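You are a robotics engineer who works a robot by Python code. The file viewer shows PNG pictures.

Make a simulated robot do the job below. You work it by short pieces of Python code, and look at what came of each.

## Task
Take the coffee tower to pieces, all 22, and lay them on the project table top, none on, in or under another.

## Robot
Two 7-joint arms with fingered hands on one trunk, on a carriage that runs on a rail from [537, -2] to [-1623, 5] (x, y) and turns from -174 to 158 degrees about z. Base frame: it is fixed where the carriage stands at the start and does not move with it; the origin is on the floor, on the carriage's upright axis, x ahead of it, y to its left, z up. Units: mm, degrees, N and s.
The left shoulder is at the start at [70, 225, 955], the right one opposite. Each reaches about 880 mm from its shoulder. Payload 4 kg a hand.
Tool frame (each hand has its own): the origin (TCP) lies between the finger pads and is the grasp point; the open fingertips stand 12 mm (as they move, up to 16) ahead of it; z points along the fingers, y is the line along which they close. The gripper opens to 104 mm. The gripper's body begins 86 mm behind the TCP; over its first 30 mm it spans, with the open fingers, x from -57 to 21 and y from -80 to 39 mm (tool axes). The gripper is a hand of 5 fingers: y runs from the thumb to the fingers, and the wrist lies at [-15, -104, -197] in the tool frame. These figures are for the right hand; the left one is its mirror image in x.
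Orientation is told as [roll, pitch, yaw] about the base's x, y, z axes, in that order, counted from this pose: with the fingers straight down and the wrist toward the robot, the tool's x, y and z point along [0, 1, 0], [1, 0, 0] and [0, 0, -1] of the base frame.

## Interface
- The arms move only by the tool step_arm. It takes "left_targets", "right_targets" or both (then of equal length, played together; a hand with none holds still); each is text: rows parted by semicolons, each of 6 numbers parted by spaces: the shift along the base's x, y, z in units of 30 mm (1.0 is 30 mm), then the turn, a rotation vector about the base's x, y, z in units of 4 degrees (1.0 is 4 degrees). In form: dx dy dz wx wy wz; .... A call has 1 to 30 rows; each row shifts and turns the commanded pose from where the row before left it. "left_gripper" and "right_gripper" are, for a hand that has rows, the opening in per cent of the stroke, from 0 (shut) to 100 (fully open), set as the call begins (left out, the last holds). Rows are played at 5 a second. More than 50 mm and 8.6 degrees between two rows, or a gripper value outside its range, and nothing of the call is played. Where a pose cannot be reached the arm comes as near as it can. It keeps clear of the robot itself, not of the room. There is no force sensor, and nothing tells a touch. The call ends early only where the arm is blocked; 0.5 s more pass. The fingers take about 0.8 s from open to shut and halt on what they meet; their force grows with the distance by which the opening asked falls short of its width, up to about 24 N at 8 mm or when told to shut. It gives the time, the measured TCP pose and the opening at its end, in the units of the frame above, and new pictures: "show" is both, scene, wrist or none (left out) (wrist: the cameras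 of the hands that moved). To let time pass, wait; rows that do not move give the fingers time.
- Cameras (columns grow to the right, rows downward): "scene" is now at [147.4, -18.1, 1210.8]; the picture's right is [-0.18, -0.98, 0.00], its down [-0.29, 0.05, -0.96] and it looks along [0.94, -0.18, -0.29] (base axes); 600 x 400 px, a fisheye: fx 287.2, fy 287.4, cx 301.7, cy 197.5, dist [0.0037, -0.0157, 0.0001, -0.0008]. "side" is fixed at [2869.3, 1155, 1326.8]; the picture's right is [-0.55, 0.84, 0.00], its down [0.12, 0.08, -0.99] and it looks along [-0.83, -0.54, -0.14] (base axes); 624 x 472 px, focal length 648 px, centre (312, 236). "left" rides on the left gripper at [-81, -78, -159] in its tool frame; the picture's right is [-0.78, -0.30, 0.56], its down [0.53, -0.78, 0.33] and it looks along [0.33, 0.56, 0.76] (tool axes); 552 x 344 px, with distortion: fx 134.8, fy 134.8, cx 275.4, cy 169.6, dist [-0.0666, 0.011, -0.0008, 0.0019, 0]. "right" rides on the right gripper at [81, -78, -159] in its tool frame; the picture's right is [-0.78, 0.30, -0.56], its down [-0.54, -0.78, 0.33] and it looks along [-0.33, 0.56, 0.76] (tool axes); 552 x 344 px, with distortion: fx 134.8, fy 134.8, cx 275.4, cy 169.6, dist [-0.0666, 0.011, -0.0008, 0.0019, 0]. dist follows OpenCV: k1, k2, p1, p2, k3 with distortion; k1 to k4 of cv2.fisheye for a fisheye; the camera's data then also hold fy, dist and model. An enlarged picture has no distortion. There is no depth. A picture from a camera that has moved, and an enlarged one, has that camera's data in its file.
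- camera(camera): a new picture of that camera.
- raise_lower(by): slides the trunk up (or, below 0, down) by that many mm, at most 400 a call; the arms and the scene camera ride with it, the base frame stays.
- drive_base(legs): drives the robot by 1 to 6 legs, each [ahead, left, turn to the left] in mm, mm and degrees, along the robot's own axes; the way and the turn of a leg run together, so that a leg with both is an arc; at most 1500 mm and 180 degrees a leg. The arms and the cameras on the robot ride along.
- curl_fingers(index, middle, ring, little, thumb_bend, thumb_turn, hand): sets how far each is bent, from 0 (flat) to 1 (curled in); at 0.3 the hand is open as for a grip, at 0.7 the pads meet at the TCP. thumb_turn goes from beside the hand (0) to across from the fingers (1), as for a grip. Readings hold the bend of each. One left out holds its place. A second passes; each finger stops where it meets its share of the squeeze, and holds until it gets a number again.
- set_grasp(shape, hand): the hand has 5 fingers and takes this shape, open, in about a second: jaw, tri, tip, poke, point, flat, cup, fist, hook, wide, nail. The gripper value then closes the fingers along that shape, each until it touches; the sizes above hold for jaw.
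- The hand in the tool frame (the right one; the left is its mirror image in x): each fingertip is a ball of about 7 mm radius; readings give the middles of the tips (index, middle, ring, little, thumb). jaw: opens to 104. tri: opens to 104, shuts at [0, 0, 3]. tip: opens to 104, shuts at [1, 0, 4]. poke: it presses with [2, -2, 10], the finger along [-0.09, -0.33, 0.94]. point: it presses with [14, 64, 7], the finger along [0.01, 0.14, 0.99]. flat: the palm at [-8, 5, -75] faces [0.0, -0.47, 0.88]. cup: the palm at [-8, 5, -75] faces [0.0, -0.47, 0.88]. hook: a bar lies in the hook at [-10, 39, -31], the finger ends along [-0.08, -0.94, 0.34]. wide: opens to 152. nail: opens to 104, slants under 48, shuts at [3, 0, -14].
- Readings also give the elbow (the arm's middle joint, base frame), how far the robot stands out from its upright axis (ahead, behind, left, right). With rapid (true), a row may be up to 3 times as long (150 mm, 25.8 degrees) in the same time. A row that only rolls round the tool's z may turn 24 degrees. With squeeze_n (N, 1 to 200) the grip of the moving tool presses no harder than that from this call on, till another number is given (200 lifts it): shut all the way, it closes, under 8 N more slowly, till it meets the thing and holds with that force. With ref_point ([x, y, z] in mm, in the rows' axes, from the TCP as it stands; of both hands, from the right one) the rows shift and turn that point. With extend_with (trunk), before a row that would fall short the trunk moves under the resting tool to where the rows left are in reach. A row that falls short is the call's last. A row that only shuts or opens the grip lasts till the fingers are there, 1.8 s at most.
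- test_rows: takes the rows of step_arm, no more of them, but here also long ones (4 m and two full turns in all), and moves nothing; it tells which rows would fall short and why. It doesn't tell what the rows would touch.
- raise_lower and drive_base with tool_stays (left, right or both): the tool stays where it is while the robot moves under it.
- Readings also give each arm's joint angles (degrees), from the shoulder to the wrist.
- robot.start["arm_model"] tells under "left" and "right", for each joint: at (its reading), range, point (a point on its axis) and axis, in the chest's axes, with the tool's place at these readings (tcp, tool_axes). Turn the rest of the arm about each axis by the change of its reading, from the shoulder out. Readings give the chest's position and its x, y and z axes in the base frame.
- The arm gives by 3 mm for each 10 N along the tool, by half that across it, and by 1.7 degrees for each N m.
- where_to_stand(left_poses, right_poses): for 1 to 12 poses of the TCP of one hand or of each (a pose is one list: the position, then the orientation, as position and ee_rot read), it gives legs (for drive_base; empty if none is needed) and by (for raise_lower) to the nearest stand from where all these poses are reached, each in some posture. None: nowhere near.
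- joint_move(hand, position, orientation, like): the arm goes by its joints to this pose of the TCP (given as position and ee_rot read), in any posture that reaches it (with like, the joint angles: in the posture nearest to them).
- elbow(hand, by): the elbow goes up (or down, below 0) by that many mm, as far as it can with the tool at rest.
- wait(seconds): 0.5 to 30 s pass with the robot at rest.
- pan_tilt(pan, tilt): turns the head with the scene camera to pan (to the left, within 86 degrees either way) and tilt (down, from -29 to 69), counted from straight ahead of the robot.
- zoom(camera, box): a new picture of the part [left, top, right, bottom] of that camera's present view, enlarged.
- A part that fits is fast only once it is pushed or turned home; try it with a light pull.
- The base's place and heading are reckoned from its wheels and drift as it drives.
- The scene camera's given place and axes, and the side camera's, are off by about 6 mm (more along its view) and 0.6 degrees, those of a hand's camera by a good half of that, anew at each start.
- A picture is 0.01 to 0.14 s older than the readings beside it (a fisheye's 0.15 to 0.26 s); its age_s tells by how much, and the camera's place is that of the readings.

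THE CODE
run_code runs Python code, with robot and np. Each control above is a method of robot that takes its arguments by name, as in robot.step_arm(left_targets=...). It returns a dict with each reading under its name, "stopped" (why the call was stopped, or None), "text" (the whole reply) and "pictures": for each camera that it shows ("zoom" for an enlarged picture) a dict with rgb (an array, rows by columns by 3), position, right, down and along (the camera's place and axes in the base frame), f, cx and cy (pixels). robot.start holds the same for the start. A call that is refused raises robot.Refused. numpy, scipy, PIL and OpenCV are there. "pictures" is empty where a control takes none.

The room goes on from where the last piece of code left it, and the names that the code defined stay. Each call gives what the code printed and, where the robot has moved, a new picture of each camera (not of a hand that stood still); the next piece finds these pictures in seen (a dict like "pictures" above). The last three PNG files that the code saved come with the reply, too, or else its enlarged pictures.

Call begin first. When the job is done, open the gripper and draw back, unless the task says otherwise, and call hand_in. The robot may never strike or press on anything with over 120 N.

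Request:
begin()

```text
The code runs in /workdir/runs/start0.
time_s: 0.0
left_position: [619.8, 178.9, 1197.1]
left_ee_rot: [0.0, 0.0, 0.1]
left_finger_gap: 103.8
left_shape: jaw
left_bend: [0.3, 0.3, 0.3, 0.3, 0.3, 0.97]
left_fingertips: [[-5.9, 58.5, 2.4], [10.3, 59.8, 3.3], [28.2, 60.3, -0.3], [42.3, 56.6, -19.5], [0.0, -59.2, 1.9]]
left_joint angles: [118.3, 11.3, -40.0, 44.5, 46.2, -114.3, 19.4]
left_elbow: [358.9, 280.2, 1128.3]
right_position: [451.7, -258.7, 1270.5]
right_ee_rot: [0.0, 0.0, -0.1]
right_finger_gap: 103.8
right_shape: jaw
right_bend: [0.3, 0.3, 0.3, 0.3, 0.3, 0.97]
right_fingertips: [[5.2, 57.8, 3.5], [-11.2, 59.2, 3.9], [-28.4, 59.4, -0.5], [-42.6, 57.2, -19.3], [0.3, -59.4, 2.2]]
right_joint angles: [147.5, 34.9, -81.9, 62.7, -83.4, 115.2, -149.6]
right_elbow: [223.7, -400.8, 1204.7]
trunk travel left (down, up): [-450.0, 490.0]
robot x, y, heading: [1.7, -1.1, 0.2]
stands out: [758.0, 1843.0, 355.0, 473.0]
chest position: [0.2, 1.0, 954.8]
chest axes: [[1.0, 0.0, 0.0], [0.0, 1.0, 0.0], [0.0, 0.0, 1.0]]
head pan, tilt: [-10.6, 17.1]
at 0 s; pictures: scene, right, left, side
```

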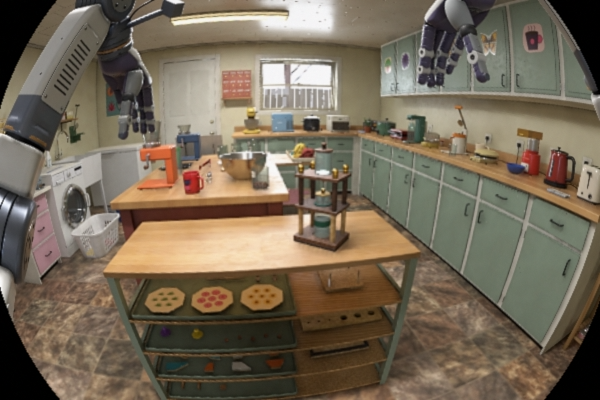

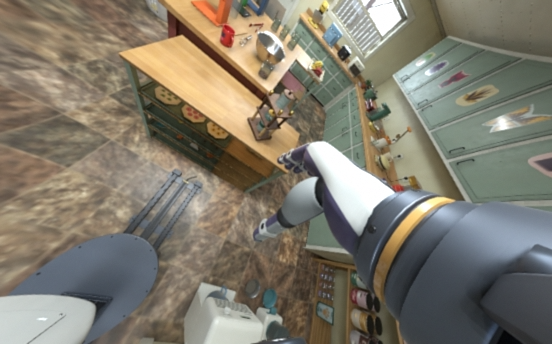

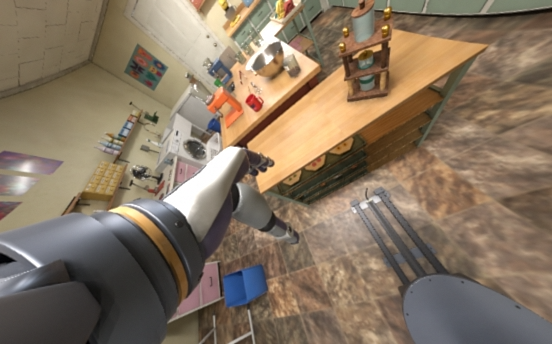

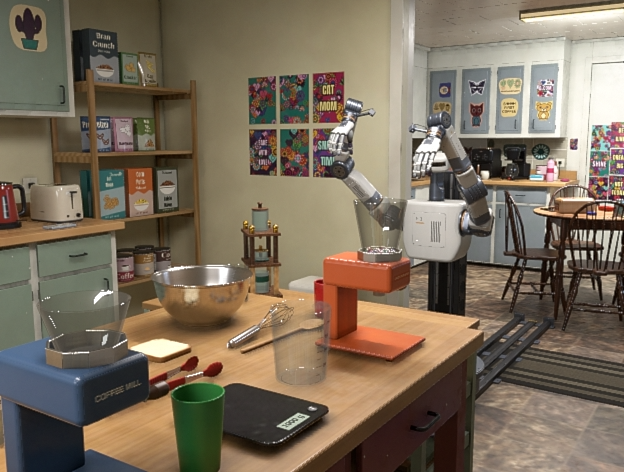

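```python
from PIL import Image
print(robot.start.keys())
print(robot.start["arm_model"])
def save(im,name):
    Image.fromarray(im).save(name)
r=robot.zoom(camera="scene", box=[268,135,378,260]); save(r['pictures']['zoom']['rgb'],'z1.png'); print(r['text']); print({k:v for k,v in r['pictures']['zoom'].items() if k!='rgb'}, r['pictures']['zoom']['rgb'].shape)
r=robot.zoom(camera="side", box=[210,195,320,305]); save(r['pictures']['zoom']['rgb'],'z2.png')
```

```text
dict_keys(['stopped', 'text', 'time_s', 'left_position', 'left_ee_rot', 'left_finger_gap', 'left_shape', 'left_bend', 'left_fingertips', 'left_joint angles', 'left_elbow', 'right_position', 'right_ee_rot', 'right_finger_gap', 'right_shape', 'right_bend', 'right_fingertips', 'right_joint angles', 'right_elbow', 'trunk travel left (down, up)', 'robot x, y, heading', 'stands out', 'chest position', 'chest axes', 'head pan, tilt', 'pictures', 'arm_model'])
{'left': {'at': [118.27, 11.3, -39.98, 44.53, 46.22, -114.33, 19.4], 'range': [[-66.0, 170.0], [-23.0, 147.0], [-147.0, 147.0], [2.0, 144.0], [-164.0, 164.0], [-115.0, 115.0], [-172.0, 172.0]], 'point': [[70.0, 155.0, 0.0], [70.0, 225.0, 0.0], [158.1, 245.0, 47.4], [358.6, 279.0, 172.6], [419.2, 259.8, 255.3], [514.8, 194.0, 439.4], [547.8, 194.0, 395.5]], 'axis': [[0.0, -1.0, 0.0], [-0.4736, 0.0, 0.8807], [-0.8637, -0.1959, -0.4644], [0.4365, -0.7514, -0.4948], [-0.4389, 0.3022, -0.8462], [-0.2649, -0.9434, -0.1995], [-0.6015, 0.0, 0.7988]], 'slides': [False, False, False, False, False, False, False], 'tcp': [619.1, 179.0, 242.1], 'tool_axes': [[-0.0005, 1.0, -0.0004], [1.0, 0.0005, -0.0004], [-0.0004, -0.0004, -1.0]]}, 'right': {'at': [147.52, 34.93, -81.93, 62.7, -83.43, 115.16, -149.57], 'range': [[-66.0, 170.0], [-23.0, 147.0], [-147.0, 147.0], [2.0, 144.0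], [-164.0, 164.0], [-115.0, 115.0], [-172.0, 172.0]], 'point': [[70.0, -155.0, 0.0], [70.0, -225.0, 0.0], [114.9, -283.4, 70.5], [223.4, -403.4, 246.2], [267.1, -374.1, 336.3], [347.0, -274.2, 512.4], [380.1, -274.2, 468.5]], 'axis': [[0.0, -1.0, 0.0], [0.8436, 0.0, -0.537], [0.4402, -0.5725, 0.6917], [-0.8784, -0.1151, 0.4638], [0.3671, 0.4588, 0.8091], [-0.4045, 0.8621, -0.3053], [0.602, -0.0003, -0.7985]], 'slides': [False, False, False, False, False, False, False], 'tcp': [451.5, -259.3, 315.1], 'tool_axes': [[-0.0002, 1.0, -0.0005], [1.0, 0.0002, 0.0003], [0.0003, -0.0005, -1.0]]}}
4.61 times; it has an f, cx and cy of its own
{'position': array([ 147.4,  -18.1, 1210.8]), 'right': array([-0.1835, -0.983 ,  0.    ]), 'down': array([-0.2888,  0.0539, -0.9559]), 'along': array([ 0.9396, -0.1755, -0.2938]), 'f': 1324.7, 'cx': 196.1, 'cy': 299.8, 'age_s': 0.192} (600, 600, 3)
at 0 s; pictures: z1.png, z2.png
```

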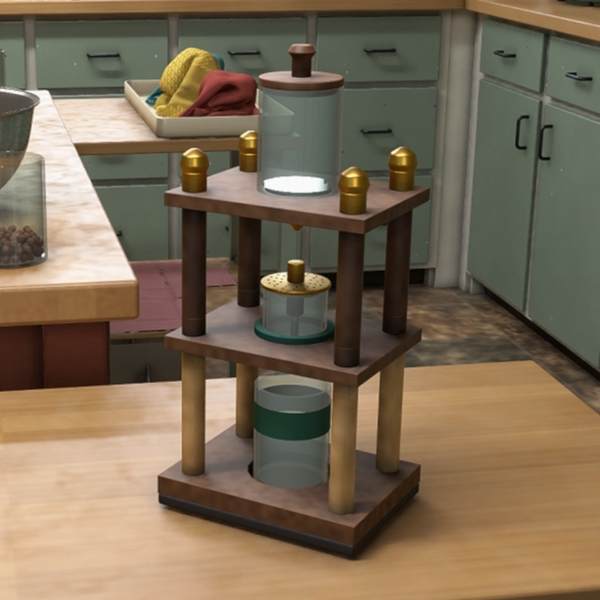

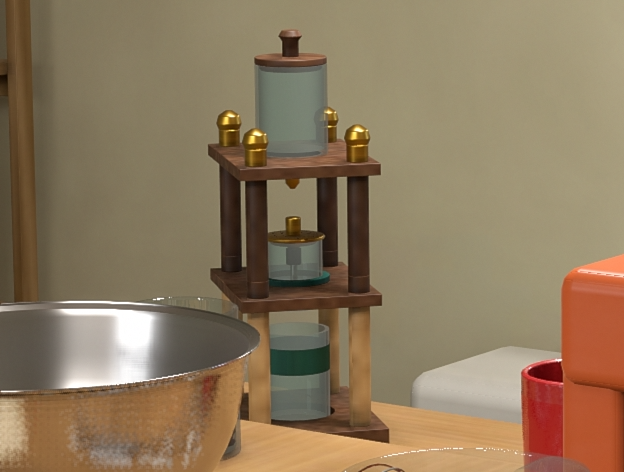

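```python
import cv2
def Z(cam,box,name=None):
    p=robot.zoom(camera=cam, box=[int(round(b)) for b in box])['pictures']['zoom']
    if name: save(p['rgb'],name)
    return p
def ray(p,u,v):
    x=(u-p['cx'])/p['f']; y=(v-p['cy'])/p.get('fy',p['f'])
    if 'dist' in p:
        K=np.array([[p['f'],0,p['cx']],[0,p.get('fy',p['f']),p['cy']],[0,0,1.]])
        pts=np.array([[[u,v]]],float)
        if 'fish' in str(p.get('model','')):
            x,y=cv2.fisheye.undistortPoints(pts,K,np.array(p['dist'],float))[0,0]
        else:
            x,y=cv2.undistortPointsIter(pts,K,np.array(p['dist'],float),None,None,(3,100,1e-9))[0,0]
    d=np.array(p['along'])+x*np.array(p['right'])+y*np.array(p['down'])
    return np.array(p['position'],float), d/np.linalg.norm(d)
def tri(*rays):
    A=np.zeros((3,3)); b=np.zeros(3)
    for o,d in rays:
        M=np.eye(3)-np.outer(d,d); A+=M; b+=M@o
    X=np.linalg.solve(A,b)
    err=[np.linalg.norm(np.cross(X-o,d)) for o,d in rays]
    return X,np.round(err,1)
def onz(p,u,v,z):
    o,d=ray(p,u,v); return o+d*(z-o[2])/d[2]
def proj(p,X):
    X=np.atleast_2d(np.array(X,float))-np.array(p['position'])
    c=np.stack([X@np.array(p['right']),X@np.array(p['down']),X@np.array(p['along'])],1)
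    K=np.array([[p['f'],0,p['cx']],[0,p.get('fy',p['f']),p['cy']],[0,0,1.]])
    if 'dist' in p:
        if 'fish' in str(p.get('model','')):
            return cv2.fisheye.projectPoints(c[None],np.zeros(3),np.zeros(3),K,np.array(p['dist'],float))[0].reshape(-1,2)
        return cv2.projectPoints(c,np.zeros(3),np.zeros(3),K,np.array(p['dist'],float))[0].reshape(-1,2)
    return np.stack([p['cx']+p['f']*c[:,0]/c[:,2],p['cy']+p['f']*c[:,1]/c[:,2]],1)
np.set_printoptions(precision=1,suppress=True,linewidth=150)
a=Z('scene',[268,135,378,260]); b=Z('side',[210,195,320,305])
print({k:v for k,v in robot.start['pictures']['scene'].items() if k!='rgb'})
print({k:v for k,v in robot.start['pictures']['left'].items() if k!='rgb'})
for n,pa,pb in [('knob',(302,47),(290,33)),('cap near',(353,170),(330,107)),('cap left',(195,149),(357,125)),('cap right',(403,147),(229,110)),('cap far',(249,131),(255,128)),('filterknob',(296,261),(293,217))]:
    print(n,*tri(ray(a,*pa),ray(b,*pb)))
Z('scene',[285,140,362,200],'z1.png');Z('scene',[285,180,362,255],'z2.png')
Z('side',[232,195,292,260],'z3.png')
```

```text
{'position': array([ 147.4,  -18.1, 1210.8]), 'right': array([-0.2, -1. ,  0. ]), 'down': array([-0.3,  0.1, -1. ]), 'along': array([ 0.9, -0.2, -0.3]), 'f': 287.2, 'cx': 301.7, 'cy': 197.5, 'fy': 287.4, 'dist': array([ 0., -0.,  0., -0.]), 'model': 'fisheye', 'age_s': 0.192}
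{'position': array([ 539.8,   97. , 1354.4]), 'right': array([-0.3, -0.8, -0.6]), 'down': array([-0.8,  0.5, -0.3]), 'along': array([ 0.6,  0.3, -0.8]), 'f': 134.8, 'cx': 275.4, 'cy': 169.6, 'fy': 134.8, 'dist': array([-0.1,  0. , -0. ,  0. ,  0. ]), 'model': 'radial', 'age_s': 0.034}
knob [1049.1 -261.7 1109.9] [1.6 1.6]
cap near [ 972.8 -278.1 1038.6] [2.5 2.5]
cap left [1056.7 -187.6 1039.2] [1.4 1.4]
cap right [1039.5 -335.3 1039.4] [2. 2.]
cap far [1121.9 -241.5 1039.6] [1.8 1.8]
filterknob [1048.5 -260.9  955.7] [1.4 1.4]
at 0 s; pictures: z1.png, z2.png, z3.png
```

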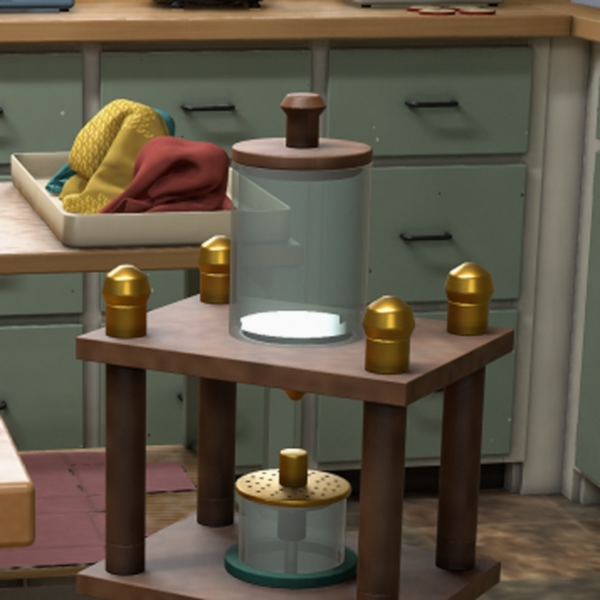

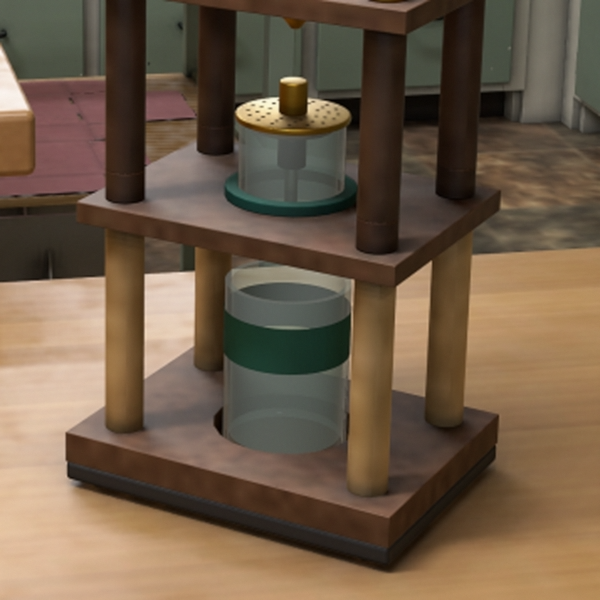

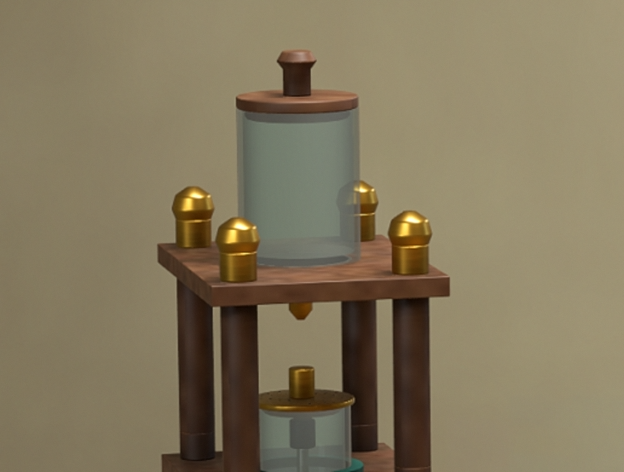

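```python
S0=robot.camera(camera='scene')['pictures']['scene']
zl0=Z('scene',[90,200,200,300],'z1.png'); zr0=Z('scene',[330,190,440,290],'z2.png')
r=robot.raise_lower(by=300); print(r['text'])
r=robot.pan_tilt(pan=-5,tilt=35); S1=r['pictures']['scene']
print({k:v for k,v in S1.items() if k!='rgb'})
```

```text
time_s: 4.3
left_position: [618.8, 178.9, 1496.4]
left_ee_rot: [0.0, 0.0, 0.1]
left_finger_gap: 103.8
left_shape: jaw
left_bend: [0.3, 0.3, 0.3, 0.3, 0.3, 0.97]
left_fingertips: [[-5.9, 58.5, 2.4], [10.3, 59.8, 3.3], [28.2, 60.3, -0.3], [42.3, 56.6, -19.5], [0.0, -59.2, 1.9]]
left_joint angles: [118.2, 11.5, -40.3, 44.8, 46.6, -114.3, 19.6]
left_elbow: [359.5, 280.5, 1427.8]
right_position: [452.1, -259.5, 1569.3]
right_ee_rot: [0.0, 0.0, -0.1]
right_finger_gap: 103.8
right_shape: jaw
right_bend: [0.3, 0.3, 0.3, 0.3, 0.3, 0.97]
right_fingertips: [[5.2, 57.8, 3.5], [-11.2, 59.2, 3.9], [-28.4, 59.4, -0.5], [-42.6, 57.2, -19.3], [0.3, -59.4, 2.2]]
right_joint angles: [147.4, 34.9, -81.8, 62.8, -83.5, 115.2, -149.5]
right_elbow: [223.6, -402.4, 1501.7]
trunk travel left (down, up): [-750.0, 190.0]
robot x, y, heading: [1.7, -1.1, 0.2]
stands out: [758.0, 1843.0, 356.0, 473.0]
chest position: [-0.1, 0.3, 1254.5]
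chest axes: [[1.0, 0.0, -0.0001], [0.0, 1.0, 0.0001], [0.0001, -0.0001, 1.0]]
head pan, tilt: [-10.6, 17.1]
{'position': array([ 142.5,   -8.1, 1480. ]), 'right': array([-0.1, -1. ,  0. ]), 'down': array([-0.6,  0.1, -0.8]), 'along': array([ 0.8, -0.1, -0.6]), 'f': 287.2, 'cx': 301.7, 'cy': 197.5, 'fy': 287.4, 'dist': array([ 0., -0.,  0., -0.]), 'model': 'fisheye', 'age_s': 0.189}
at 6 s; pictures: scene, right, left, side, z1.png, z2.png
```

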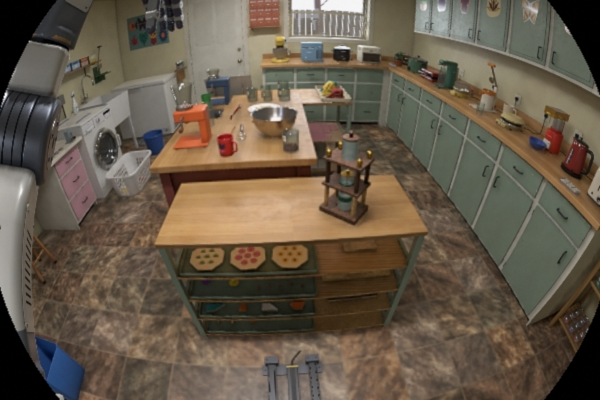

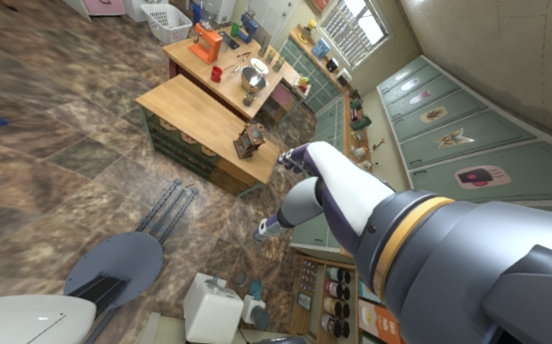

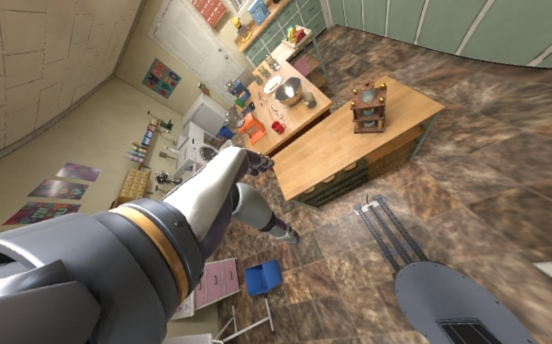

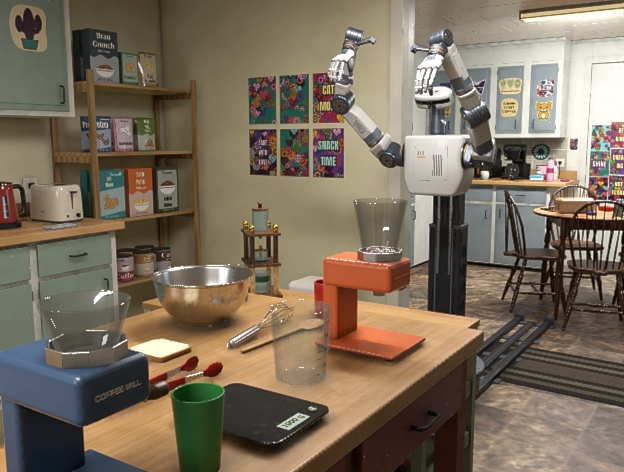

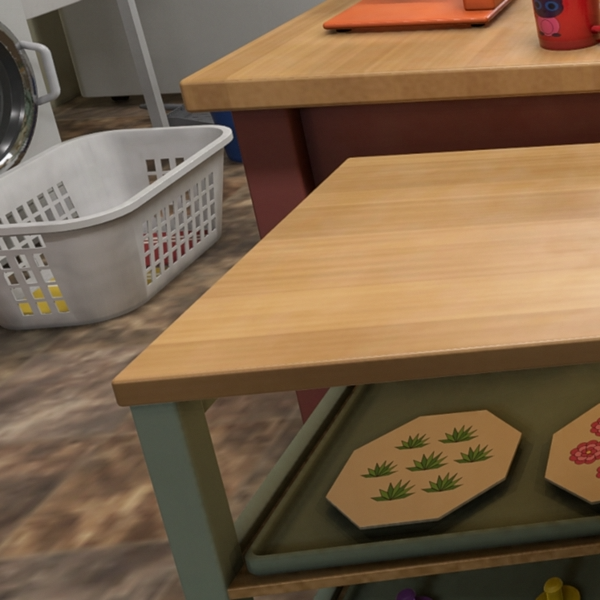

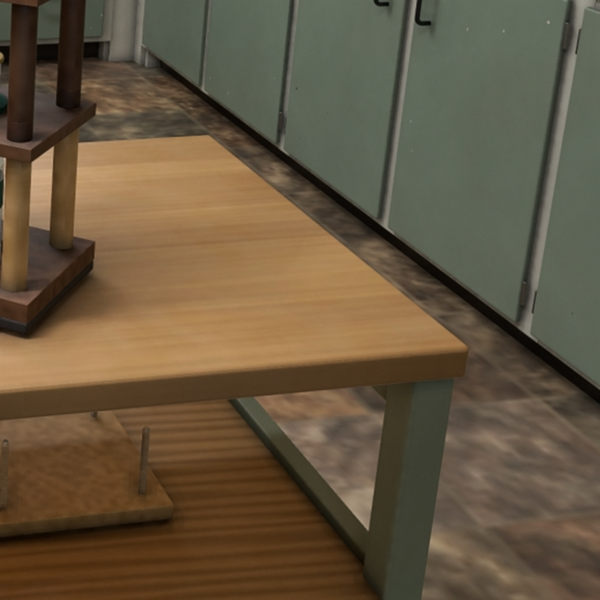

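```python
zl1=Z('scene',[135,165,235,265],'z1.png'); zr1=Z('scene',[345,160,445,260],'z2.png'); zt1=Z('scene',[297,127,397,227],'z3.png')
```

```text
at 6 s; pictures: z1.png, z2.png, z3.png
```

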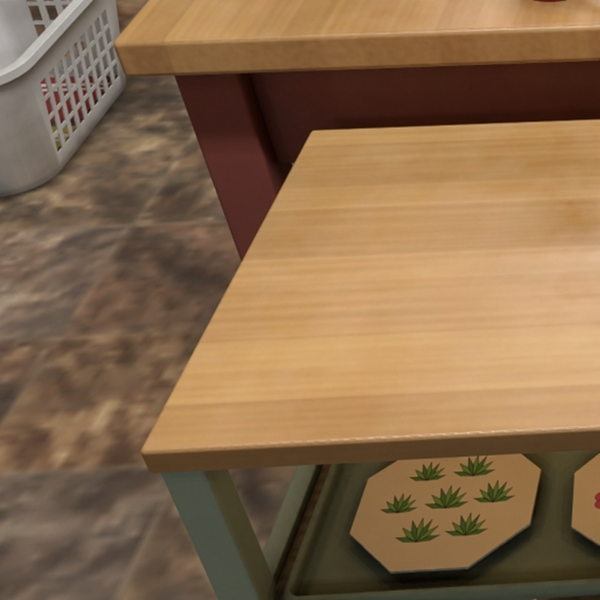

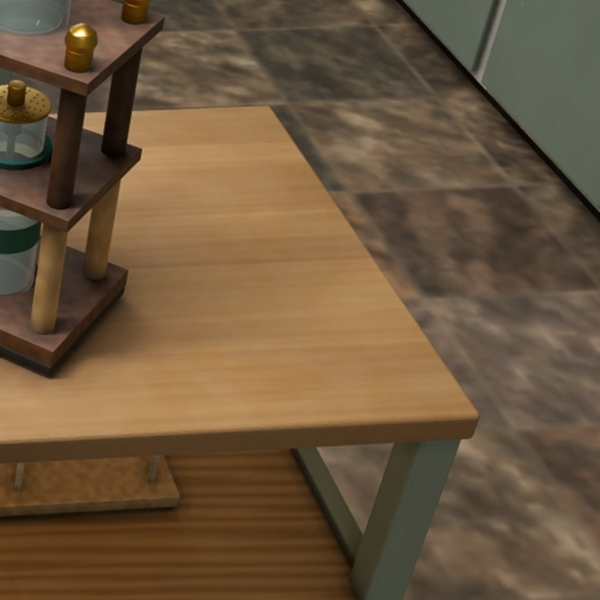

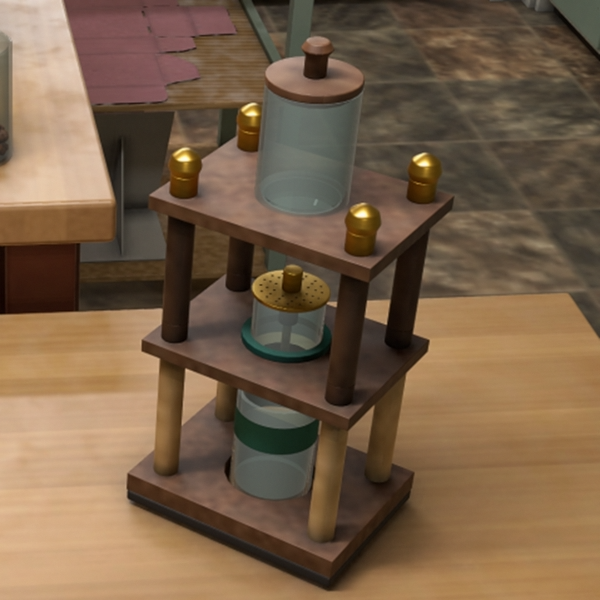

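```python
for n,A,B in [('front left',(zl0,113,382),(zl1,142,453)),('back left',(zl0,349,157),(zl1,311,130)),('front right',(zr0,468,348),(zr1,478,417)),('back right',(zr0,209,135),(zr1,270,106)),
  ('knob',(a,302,47),(zt1,318,43)),('top near',(a,366,220),(zt1,371,270)),('top left',(a,165,192),(zt1,149,196)),('top right',(a,430,188),(zt1,454,196)),
  ('mid near',(a,357,375),(zt1,349,418)),('mid left',(a,165,336),(zt1,141,340)),('mid right',(a,421,334),(zt1,429,340)),
  ('base near',(a,353,527),(zt1,331,563)),('base left',(a,158,476),(zt1,127,471)),('base right',(a,420,466),(zt1,414,473)),('base foot',(a,353,559),(zt1,328,589))]:
    print(n,*tri(ray(*A),ray(*B)))
r=robot.drive_base(legs=[[350,0,0]]); print(r['text'])
r=robot.pan_tilt(pan=-15,tilt=45)
```

```text
front left [894.7 491.2 763.3] [0.2 0.2]
back left [1323.7  487.   768.1] [0.4 0.4]
front right [ 886.1 -576.4  759.2] [0.5 0.5]
back right [1318.8 -582.3  761.6] [1.2 1.2]
knob [1049.8 -261.6 1108.2] [0.1 0.1]
top near [ 952.8 -281.  1007. ] [0.1 0.1]
top left [1055.4 -165.2 1008. ] [0.1 0.1]
top right [1042.7 -358.2 1006. ] [0.2 0.2]
mid near [ 959.1 -281.5  897.2] [0.5 0.5]
mid left [1057.1 -164.7  899.9] [0.1 0.1]
mid right [1056.9 -362.8  889.3] [0.5 0.5]
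base near [ 947.2 -279.   789.1] [0.5 0.5]
base left [1065.6 -160.2  784.4] [0.2 0.2]
base right [1044.5 -363.2  785.3] [0.6 0.6]
base foot [ 953.9 -281.9  760.5] [0.3 0.3]
time_s: 8.5
left_position: [972.1, 174.1, 1497.3]
left_ee_rot: [-0.1, -0.1, -0.2]
left_finger_gap: 103.8
left_shape: jaw
left_bend: [0.3, 0.3, 0.3, 0.3, 0.3, 0.97]
left_fingertips: [[-5.9, 58.5, 2.4], [10.3, 59.8, 3.3], [28.2, 60.3, -0.3], [42.3, 56.6, -19.5], [0.0, -59.2, 1.9]]
left_joint angles: [118.4, 11.3, -40.3, 44.4, 46.5, -114.2, 19.5]
left_elbow: [710.2, 274.5, 1428.3]
right_position: [800.9, -262.6, 1571.9]
right_ee_rot: [0.0, 0.1, -0.3]
right_finger_gap: 103.8
right_shape: jaw
right_bend: [0.3, 0.3, 0.3, 0.3, 0.3, 0.97]
right_fingertips: [[5.2, 57.8, 3.5], [-11.2, 59.2, 3.9], [-28.4, 59.4, -0.5], [-42.6, 57.2, -19.3], [0.3, -59.4, 2.2]]
right_joint angles: [147.5, 34.9, -81.8, 62.6, -83.5, 115.3, -149.6]
right_elbow: [572.9, -405.7, 1501.9]
trunk travel left (down, up): [-750.0, 190.0]
robot x, y, heading: [352.8, -2.5, -0.2]
stands out: [694.0, 2195.0, 356.0, 473.0]
chest position: [351.7, -1.2, 1254.5]
chest axes: [[1.0, -0.0045, 0.0006], [0.0045, 1.0, 0.0], [-0.0006, 0.0, 1.0]]
head pan, tilt: [-5.0, 35.1]
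at 10 s; pictures: scene, right, left, side
```

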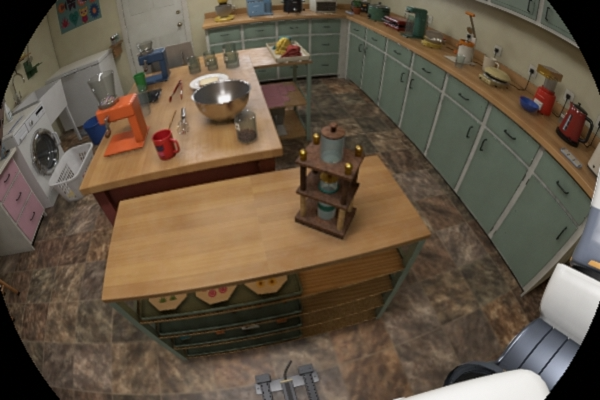

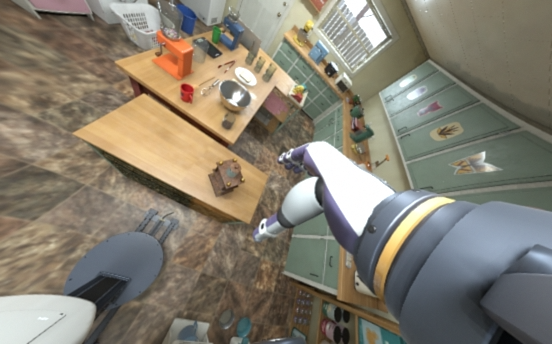

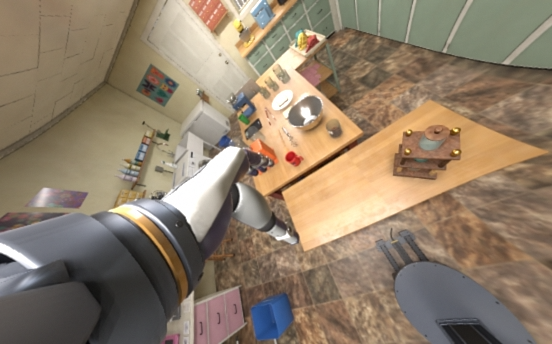

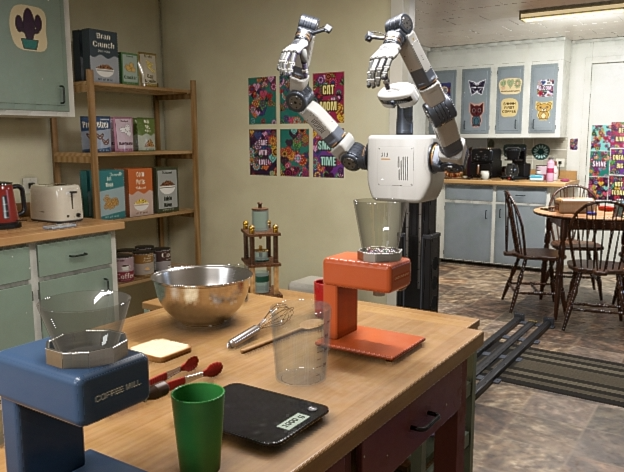

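```python
from scipy.spatial.transform import Rotation as Rot
R0=np.array([[0,1,0],[1,0,0],[0,0,-1.]])
def RM(rpy): return Rot.from_euler('xyz',rpy,degrees=True).as_matrix()@R0
def RPY(R): return Rot.from_matrix(R@R0.T).as_euler('xyz',degrees=True)
ST={}
def upd(r):
    ST.update({k:v for k,v in r.items() if k not in('pictures',)}); return r
def pose(h): return np.array(ST[h+'_position'],float), RM(ST[h+'_ee_rot'])
def rep(h='right'):
    print(h,'t',ST['time_s'],'pos',np.array(ST[h+'_position']),'rot',np.array(ST[h+'_ee_rot']),'gap',ST[h+'_finger_gap'],'q',np.round(ST[h+'_joint angles']),'stopped',ST['stopped'])
def mkrows(p0,Ra,p1,Rb,step=40,astep=7,n=None):
    d=np.array(p1,float)-p0; w=Rot.from_matrix(Rb@Ra.T).as_rotvec(degrees=True)
    if n is None: n=max(1,int(np.ceil(np.linalg.norm(d)/step)),int(np.ceil(np.linalg.norm(w)/astep)))
    return [np.r_[d/n/30,w/n/4]]*n
def fmt(rows): return '; '.join(' '.join('%.5f'%x for x in r) for r in rows)
def play(h,rows,grip=None,**kw):
    for i in range(0,len(rows),30):
        a={h+'_targets':fmt(rows[i:i+30])}
        if grip is not None: a[h+'_gripper']=grip
        r=upd(robot.step_arm(**a,**kw))
        if r['stopped']: print('STOPPED',r['stopped']); raise RuntimeError(r['stopped'])
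    return r
def mv(h,p=None,o=None,step=40,astep=7,grip=None,**kw):
    p0,Ra=pose(h)
    Rb=Ra if o is None else (o if np.shape(o)==(3,3) else RM(o))
    return play(h,mkrows(p0,Ra,p0 if p is None else p,Rb,step,astep),grip,**kw)
def rel(h,d,step=10,grip=None,**kw):
    return play(h,mkrows(np.zeros(3),np.eye(3),d,np.eye(3),step),grip,**kw)
def grip(h,g,n=1,**kw): return play(h,[np.zeros(6)]*n,g,**kw)
def test(h,p,o):
    p0,Ra=pose(h); Rb=(o if np.shape(o)==(3,3) else RM(o))
    return robot.test_rows(**{h+'_targets':fmt(mkrows(p0,Ra,p,Rb)[:30])})['text']
r=upd(robot.drive_base(legs=[[150,0,0]])); print(r['text'])
print(test('right',[950,-262,1230],[0,0,0]))
print(test('left',[950,170,1230],[0,0,0]))
```

```text
time_s: 11.7
left_position: [1121.4, 177.2, 1497.5]
left_ee_rot: [-0.1, -0.1, -0.1]
left_finger_gap: 103.8
left_shape: jaw
left_bend: [0.3, 0.3, 0.3, 0.3, 0.3, 0.97]
left_fingertips: [[-5.9, 58.5, 2.4], [10.3, 59.8, 3.3], [28.2, 60.3, -0.3], [42.3, 56.6, -19.5], [0.0, -59.2, 1.9]]
left_joint angles: [118.4, 11.3, -40.3, 44.4, 46.5, -114.2, 19.4]
left_elbow: [862.2, 279.9, 1426.0]
right_position: [954.0, -260.5, 1569.4]
right_ee_rot: [0.0, 0.0, -0.1]
right_finger_gap: 103.7
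right_shape: jaw
right_bend: [0.3, 0.3, 0.3, 0.3, 0.3, 0.97]
right_fingertips: [[5.2, 57.8, 3.5], [-11.2, 59.2, 3.9], [-28.4, 59.4, -0.5], [-42.6, 57.2, -19.3], [0.3, -59.4, 2.2]]
right_joint angles: [147.5, 34.8, -81.8, 62.6, -83.5, 115.3, -149.6]
right_elbow: [727.2, -403.7, 1503.5]
trunk travel left (down, up): [-750.0, 190.0]
robot x, y, heading: [505.9, 2.6, -0.1]
stands out: [694.0, 2347.0, 356.0, 472.0]
chest position: [503.0, -0.8, 1253.9]
chest axes: [[1.0, -0.0025, 0.0007], [0.0026, 1.0, -0.0002], [-0.0007, 0.0002, 1.0]]
head pan, tilt: [-15.0, 45.0]
every row is in reach
right fingertips at the last pose, as now bent (base frame): [[1009.0, -257.0, 1228.0], [1010.0, -274.0, 1227.0], [1010.0, -291.0, 1231.0], [1008.0, -306.0, 1250.0], [892.0, -263.0, 1229.0]]
every row is in reach
left fingertips at the last pose, as now bent (base frame): [[1010.0, 163.0, 1227.0], [1011.0, 180.0, 1226.0], [1012.0, 197.0, 1230.0], [1009.0, 212.0, 1249.0], [893.0, 169.0, 1228.0]]
at 12 s; pictures: scene, right, left, side
```

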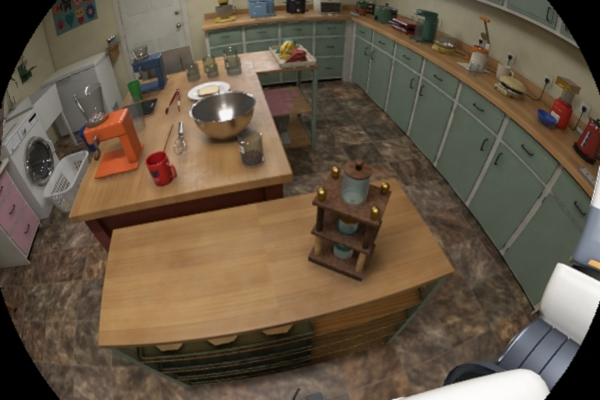

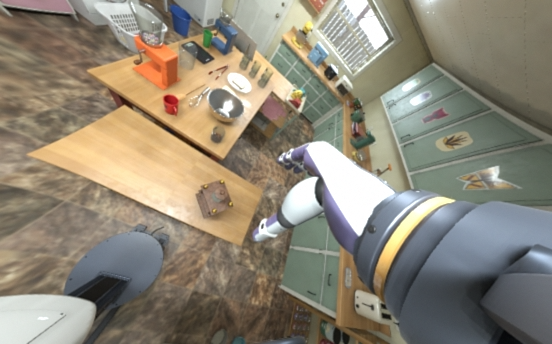

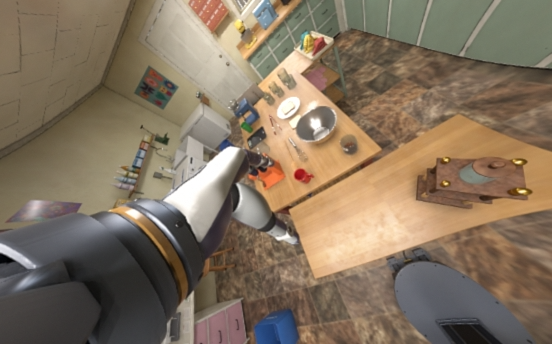

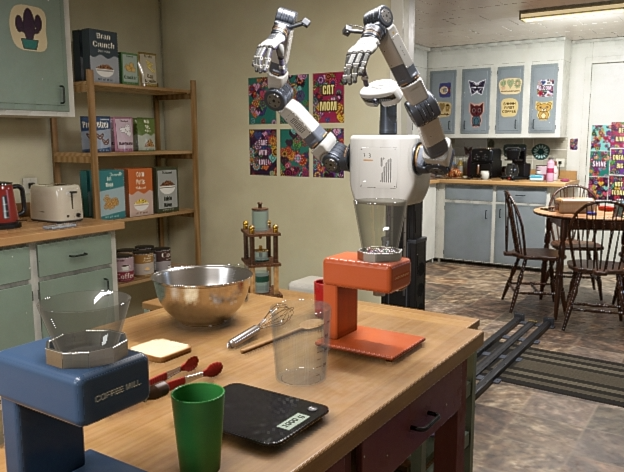

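```python
mv('right',[1030,-262,1220],[0,0,0]); rep()
mv('left',[950,170,1230],[0,0,0]); rep('left')
print(ST['right_elbow'],ST['left_elbow'],ST['chest position'])
def cam(c): return robot.camera(camera=c)['pictures'][c]
def ZP(c,X,half,name=None):
    p=cam(c); u,v=proj(p,X)[0]; H,W=p['rgb'].shape[:2]
    hw=half*(W/H if c!='scene' else 1)
    box=[max(0,u-hw),max(0,v-half),min(W,u+hw),min(H,v+half)]
    return Z(c,box,name)
p1=ZP('right',[1049,-261,1020],50,'z1.png'); print(p1['rgb'].shape,p1['f'])
```

```text
right t 14.0 pos [1033.1 -264.5 1221.1] rot [ 0.   0.  -0.1] gap 103.7 q [ 119.   62.  -95.  114.  -99.   80. -127.] stopped None
left t 16.2 pos [ 950.2  170.2 1229.3] rot [-0.1 -0.1 -0.1] gap 103.8 q [107.  53. -73. 129.  82. -98.  73.] stopped None
[731.6, -517.4, 1340.8] [781.1, 484.1, 1328.1] [503.6, -1.3, 1255.4]
(347, 552, 3) 431.1
at 16 s; pictures: scene, right, left, side, z1.png
```

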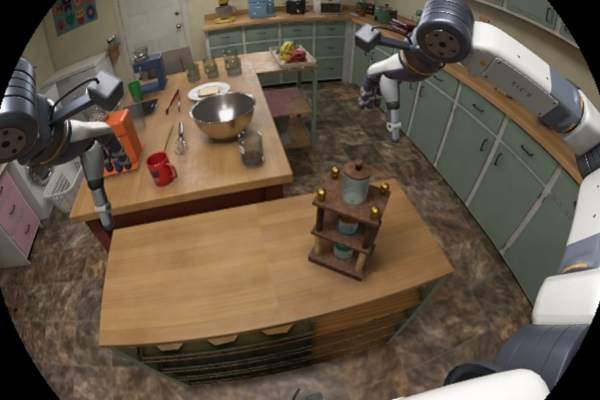

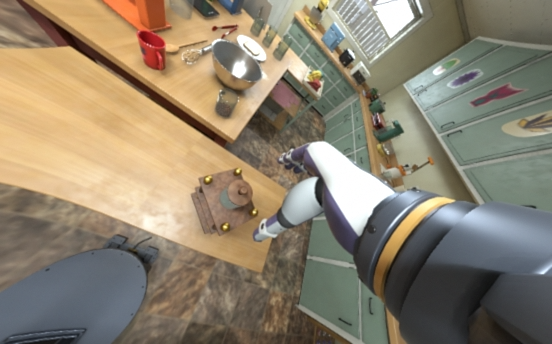

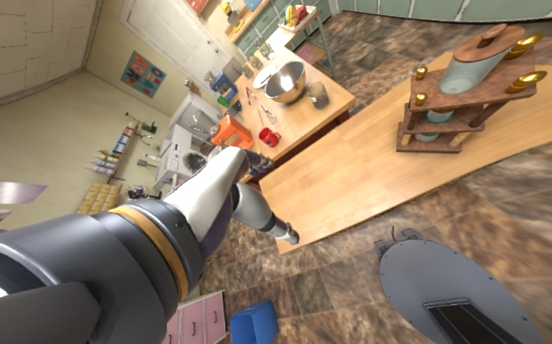

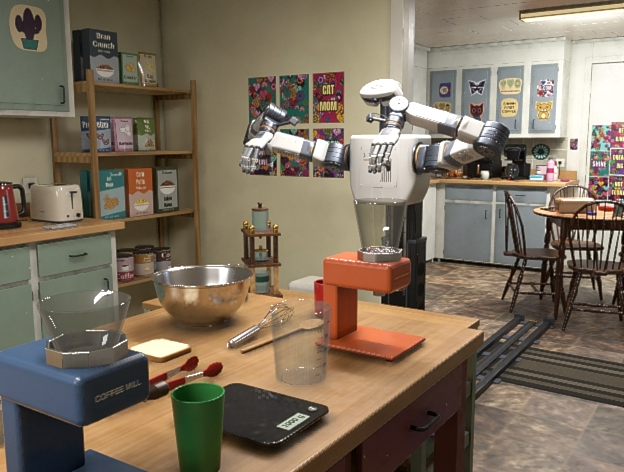

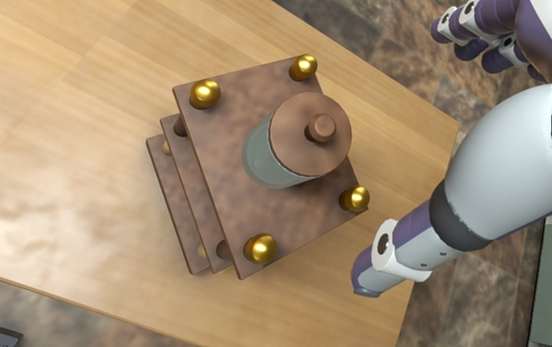

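```python
CMD={'right':[np.array([1031.5,-263.2,1220.5]),RM([0,0,0])],'left':[np.array([950.,170,1230]),RM([0,0,0])]}
LOG=[]
def pose(h): return CMD[h][0].copy(),CMD[h][1].copy()
def mpose(h): return np.array(ST[h+'_position'],float), RM(ST[h+'_ee_rot'])
def resync(h): CMD[h]=list(mpose(h))
def play(h,rows,grip=None,**kw):
    for i in range(0,len(rows),30):
        rr=rows[i:i+30]
        a={h+'_targets':fmt(rr)}
        if grip is not None: a[h+'_gripper']=grip
        r=upd(robot.step_arm(**a,**kw))
        for x in rr:
            CMD[h][0]=CMD[h][0]+x[:3]*30; CMD[h][1]=Rot.from_rotvec(x[3:]*4,degrees=True).as_matrix()@CMD[h][1]
        LOG.append((h,CMD[h][0].copy(),mpose(h)[0]-CMD[h][0],Rot.from_matrix(mpose(h)[1]@CMD[h][1].T).as_rotvec(degrees=True)))
        if r['stopped']:
            print('STOPPED',r['stopped'],r['text']); resync(h); raise RuntimeError(r['stopped'])
    return r
def rep(h='right'):
    p,R=mpose(h)
    print(h,'t',ST['time_s'],'pos',p,'err',p-CMD[h][0],'rot',np.array(ST[h+'_ee_rot']),'rerr',Rot.from_matrix(R@CMD[h][1].T).as_rotvec(degrees=True),'gap',ST[h+'_finger_gap'],'q',np.round(ST[h+'_joint angles']))
def tips(h='right'): print('  ',ST[h+'_shape'],ST[h+'_finger_gap'],ST[h+'_fingertips'],ST[h+'_bend'])
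ims=[]
for sh in ['tri','tip','nail']:
    upd(robot.set_grasp(shape=sh,hand='right')); tips()
    for g in [45,17,0]:
        grip('right',g,2); rep(); tips()
        if g==17:
            ims.append(np.vstack([cv2.resize(ZP('scene',[1031,-263,1260],50)['rgb'],(500,500)),cv2.resize(ZP('right',[1031,-263,1230],50)['rgb'],(500,314))]))
save(np.hstack(ims),'z1.png')
```

```text
tri 101.9 [[8.0, 57.9, 3.1], [-9.0, 59.5, 4.0], [-25.0, -7.4, -52.5], [-35.4, -8.9, -55.2], [0.3, -59.4, 2.2]] [0.31, 0.3, 0.93, 0.92, 0.3, 0.97]
right t 18.7 pos [1031.  -264.1 1220.3] err [-0.5 -0.9 -0.2] rot [ 0.   0.  -0.1] rerr [ 0.   0.  -0.1] gap 46.2 q [ 119.   62.  -95.  114.  -99.   80. -127.]
   tri 46.2 [[9.6, 30.5, 4.2], [-8.9, 30.1, 2.7], [-25.4, -7.7, -55.0], [-37.2, -8.0, -61.7], [0.0, -31.0, 3.2]] [0.52, 0.52, 0.95, 0.96, 0.52, 1.0]
right t 20.2 pos [1031.  -264.1 1220.3] err [-0.5 -0.9 -0.2] rot [ 0.   0.  -0.1] rerr [ 0.   0.  -0.1] gap 18.6 q [ 119.   62.  -95.  114.  -99.   80. -127.]
   tri 18.6 [[9.3, 16.2, 4.4], [-9.0, 16.5, 4.0], [-25.0, -6.6, -56.2], [-37.2, -8.0, -61.7], [-0.6, -17.2, 2.9]] [0.63, 0.63, 0.95, 0.96, 0.63, 1.0]
right t 21.8 pos [1031.  -264.1 1220.3] err [-0.5 -0.9 -0.2] rot [ 0.   0.  -0.1] rerr [ 0.   0.  -0.1] gap 0.0 q [ 119.   62.  -95.  114.  -99.   80. -127.]
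   tri 0.0 [[9.0, 2.4, 4.4], [-9.7, 2.6, 3.6], [-25.3, -6.9, -58.6], [-36.2, -8.3, -64.3], [0.7, -3.3, 3.3]] [0.71, 0.71, 0.97, 0.97, 0.7, 1.0]
   tip 96.8 [[1.2, 56.8, 2.9], [-8.5, -4.6, -46.7], [-24.6, -7.0, -57.7], [-36.1, -8.1, -62.8], [0.0, -55.6, 2.4]] [0.31, 0.92, 0.96, 0.97, 0.34, 1.0]
right t 24.4 pos [1031.  -264.1 1220.3] err [-0.5 -0.9 -0.2] rot [ 0.   0.  -0.1] rerr [ 0.   0.  -0.1] gap 46.2 q [ 119.   62.  -95.  114.  -99.   80. -127.]
   tip 46.2 [[0.0, 30.2, 4.0], [-8.8, -4.5, -47.3], [-25.1, -7.1, -56.2], [-36.0, -8.2, -61.3], [0.0, -30.7, 3.0]] [0.52, 0.93, 0.95, 0.96, 0.52, 1.0]
right t 25.6 pos [1031.  -264.1 1220.3] err [-0.5 -0.9 -0.2] rot [ 0.   0.  -0.1] rerr [ 0.   0.  -0.1] gap 13.9 q [ 119.   62.  -95.  114.  -99.   80. -127.]
   tip 13.9 [[-0.8, 13.8, 3.8], [-8.8, -4.5, -47.3], [-24.7, -6.6, -54.6], [-36.3, -7.4, -61.6], [-0.9, -16.2, 2.5]] [0.64, 0.93, 0.95, 0.96, 0.64, 1.0]
right t 27.2 pos [1031.  -264.1 1220.3] err [-0.5 -0.9 -0.2] rot [ 0.   0.  -0.1] rerr [ 0.   0.  -0.1] gap 0.0 q [ 119.   62.  -95.  114.  -99.   80. -127.]
   tip 0.0 [[1.9, 4.3, 3.8], [-9.0, -3.8, -51.5], [-23.4, -6.6, -60.1], [-36.0, -6.8, -66.5], [-3.4, -1.8, 2.8]] [0.7, 0.96, 0.98, 0.99, 0.7, 1.0]
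   nail 94.7 [[-0.7, 52.0, 3.9], [-9.8, -3.9, -49.2], [-25.4, -7.3, -57.4], [-36.7, -7.5, -63.2], [0.1, -53.9, 3.2]] [0.34, 0.94, 0.96, 0.97, 0.34, 0.99]
right t 30.0 pos [1031.  -264.1 1220.3] err [-0.5 -0.9 -0.2] rot [ 0.   0.  -0.1] rerr [ 0.   0.  -0.1] gap 46.4 q [ 119.   62.  -95.  114.  -99.   80. -127.]
   nail 46.4 [[0.5, 29.4, -14.3], [-9.4, -3.3, -47.1], [-24.1, -6.9, -55.4], [-35.7, -8.8, -61.1], [1.7, -31.8, -14.5]] [0.61, 0.93, 0.95, 0.96, 0.39, 1.0]
right t 31.4 pos [1031.  -264.1 1220.3] err [-0.5 -0.9 -0.2] rot [ 0.   0.  -0.1] rerr [ 0.   0.  -0.1] gap 16.6 q [ 119.   62.  -95.  114.  -99.   80. -127.]
   nail 16.6 [[4.1, 16.1, -13.3], [-9.4, -3.3, -47.1], [-24.1, -6.9, -55.4], [-36.6, -8.4, -61.8], [1.6, -17.0, -15.2]] [0.72, 0.93, 0.95, 0.96, 0.5, 1.0]
right t 33.0 pos [1031.  -264.1 1220.3] err [-0.5 -0.9 -0.2] rot [ 0.   0.  -0.1] rerr [ 0.   0.  -0.1] gap 0.1 q [ 119.   62.  -95.  114.  -99.   80. -127.]
   nail 0.1 [[3.7, 4.3, -13.8], [-9.1, -4.1, -48.0], [-25.5, -6.6, -55.6], [-36.9, -8.5, -62.5], [2.0, -6.3, -15.7]] [0.76, 0.94, 0.95, 0.97, 0.51, 1.0]
at 33 s; pictures: scene, right, side, z1.png
```

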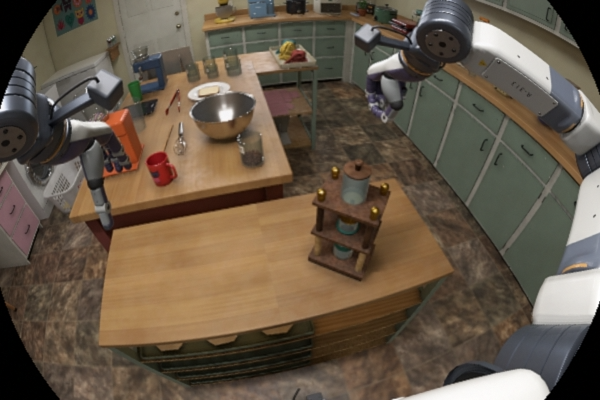

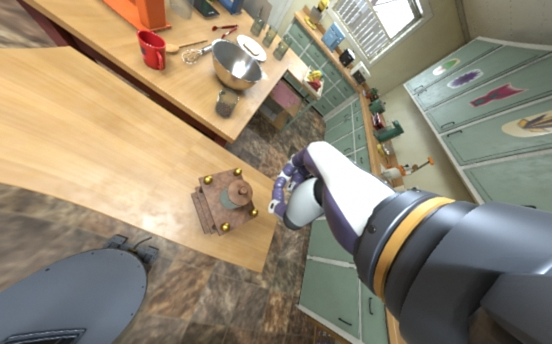

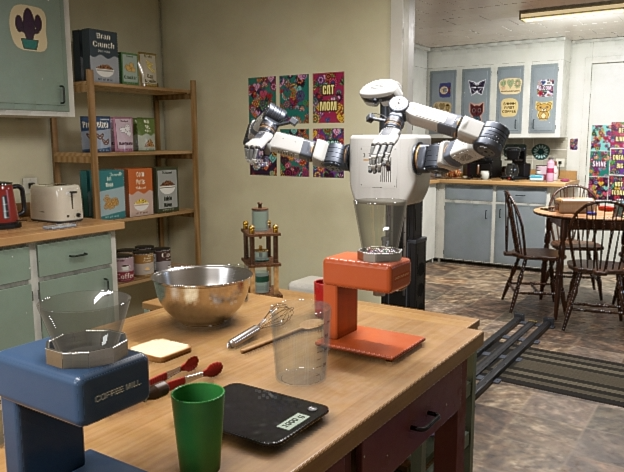

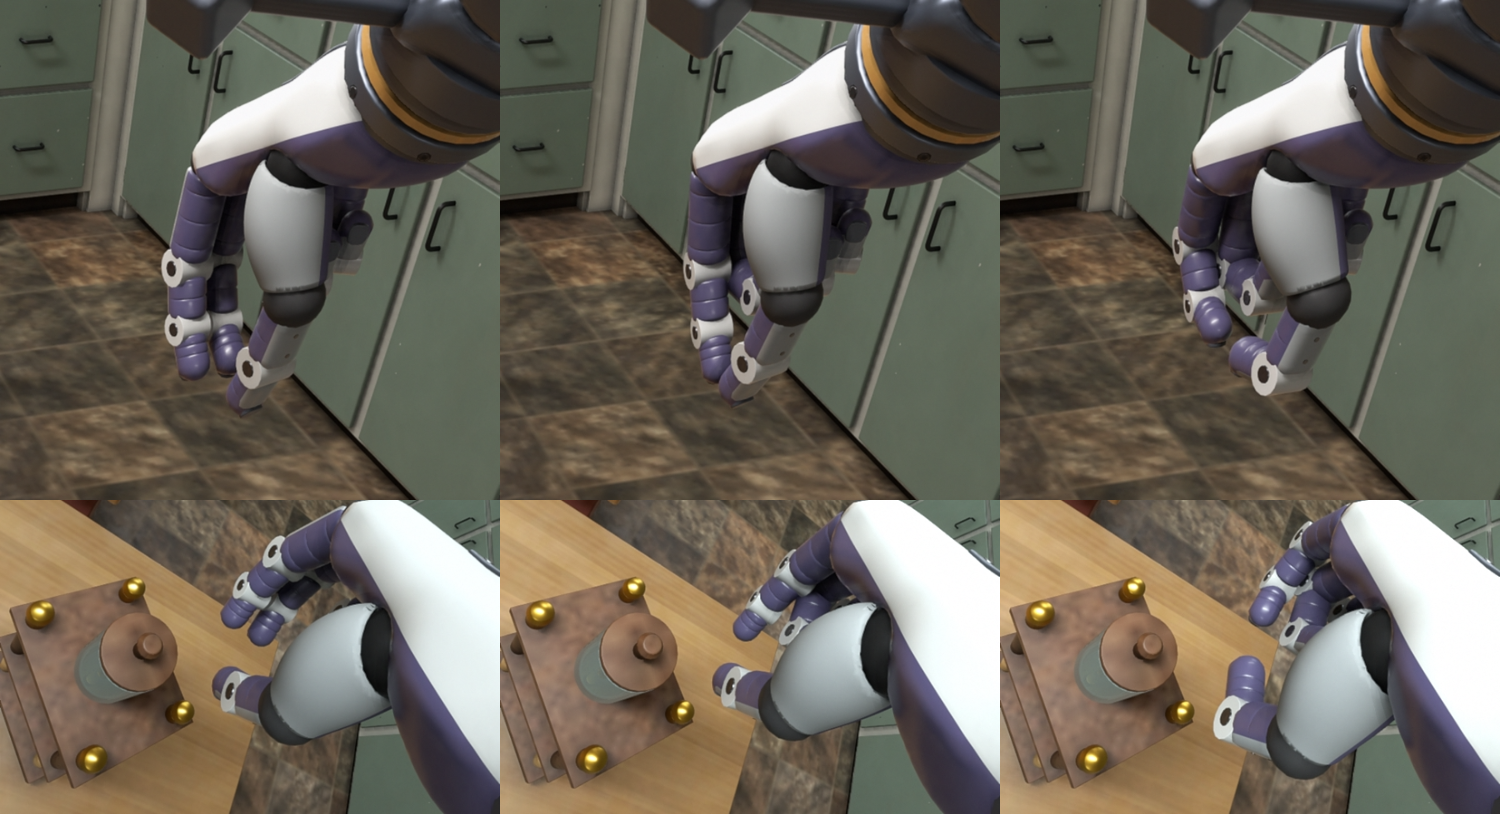

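```python
upd(robot.set_grasp(shape='tri',hand='right'))
VIEWS=[]
def view(h,X,half,name=None):
    p=ZP(h,X,half,name); p['cmd']=pose(h); p['meas']=mpose(h); p['hand']=h; return p
for P,o in [([1080,-290,1170],[0,0,0]),([1080,-250,1170],[0,0,60]),([1030,-330,1170],[0,0,-40]),([1000,-300,1170],[0,-35,20])]:
    t=test('right',P,o); print(t[:150])
    if not t.startswith('every'): continue
    mv('right',P,o); rep()
    VIEWS.append(view('right',[1049,-261,1025],52))
    v=VIEWS[-1]; Pm,Rm=v['meas']; Pc,Rc=v['cmd']
    print('  cam in tool meas',Rm.T@(v['position']-Pm),'cmd',Rc.T@(v['position']-Pc))
def up(im,k=2): return cv2.resize(im,None,fx=k,fy=k,interpolation=cv2.INTER_CUBIC)
for i in range(0,len(VIEWS),2):
    save(np.vstack([up(v['rgb']) for v in VIEWS[i:i+2]]),'z%d.png'%(i//2+1))
print([v['rgb'].shape for v in VIEWS])
```

```text
every row is in reach
right fingertips at the last pose, as now bent (base frame): [[1137.0, -281.0, 1167.0], [1135.0, -299.0, 1166.0], [1071.0, -315.
right t 34.8 pos [1080.8 -293.3 1170.7] err [ 0.8 -3.3  0.7] rot [ 0.   0.1 -0.1] rerr [ 0.   0.1 -0.1] gap 96.6 q [ 111.   62.  -97.  107. -104.   72. -132.]
  cam in tool meas [  83.5  -79.3 -158.6] cmd [  80.3  -78.1 -159.4]
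right hand would fall short: row 6, 7, 8, 9 (row 6: joint 7 at its end (1 is at the shoulder); short by 3.0 mm and 8.0 degrees; another posture of the
every row is in reach
right fingertips at the last pose, as now bent (base frame): [[1079.0, -361.0, 1167.0], [1068.0, -375.0, 1166.0], [1007.0, -344.
right t 36.4 pos [1028.3 -330.3 1171.8] err [-1.7 -0.3  1.8] rot [ -0.2  -0.3 -40.3] rerr [-0.3 -0.1 -0.3] gap 96.6 q [ 116.   62. -101.  116. -111.   97.  -91.]
  cam in tool meas [  79.7  -78.1 -158.4] cmd [  79.4  -79.7 -159.5]
every row is in reach
right fingertips at the last pose, as now bent (base frame): [[1042.0, -275.0, 1201.0], [1049.0, -291.0, 1201.0], [971.0, -337.0
right t 38.9 pos [ 998.3 -301.3 1170.5] err [-1.7 -1.3  0.5] rot [ -0.2 -35.   20. ] rerr [-0.2 -0.1 -0.1] gap 96.6 q [ 106.   96. -102.  135. -127.   29. -139.]
  cam in tool meas [  82.9  -78.8 -158.2] cmd [  82.8  -80.1 -159.5]
[(347, 552, 3), (347, 552, 3), (347, 552, 3)]
at 39 s; pictures: scene, right, side, z1.png, z2.png
```

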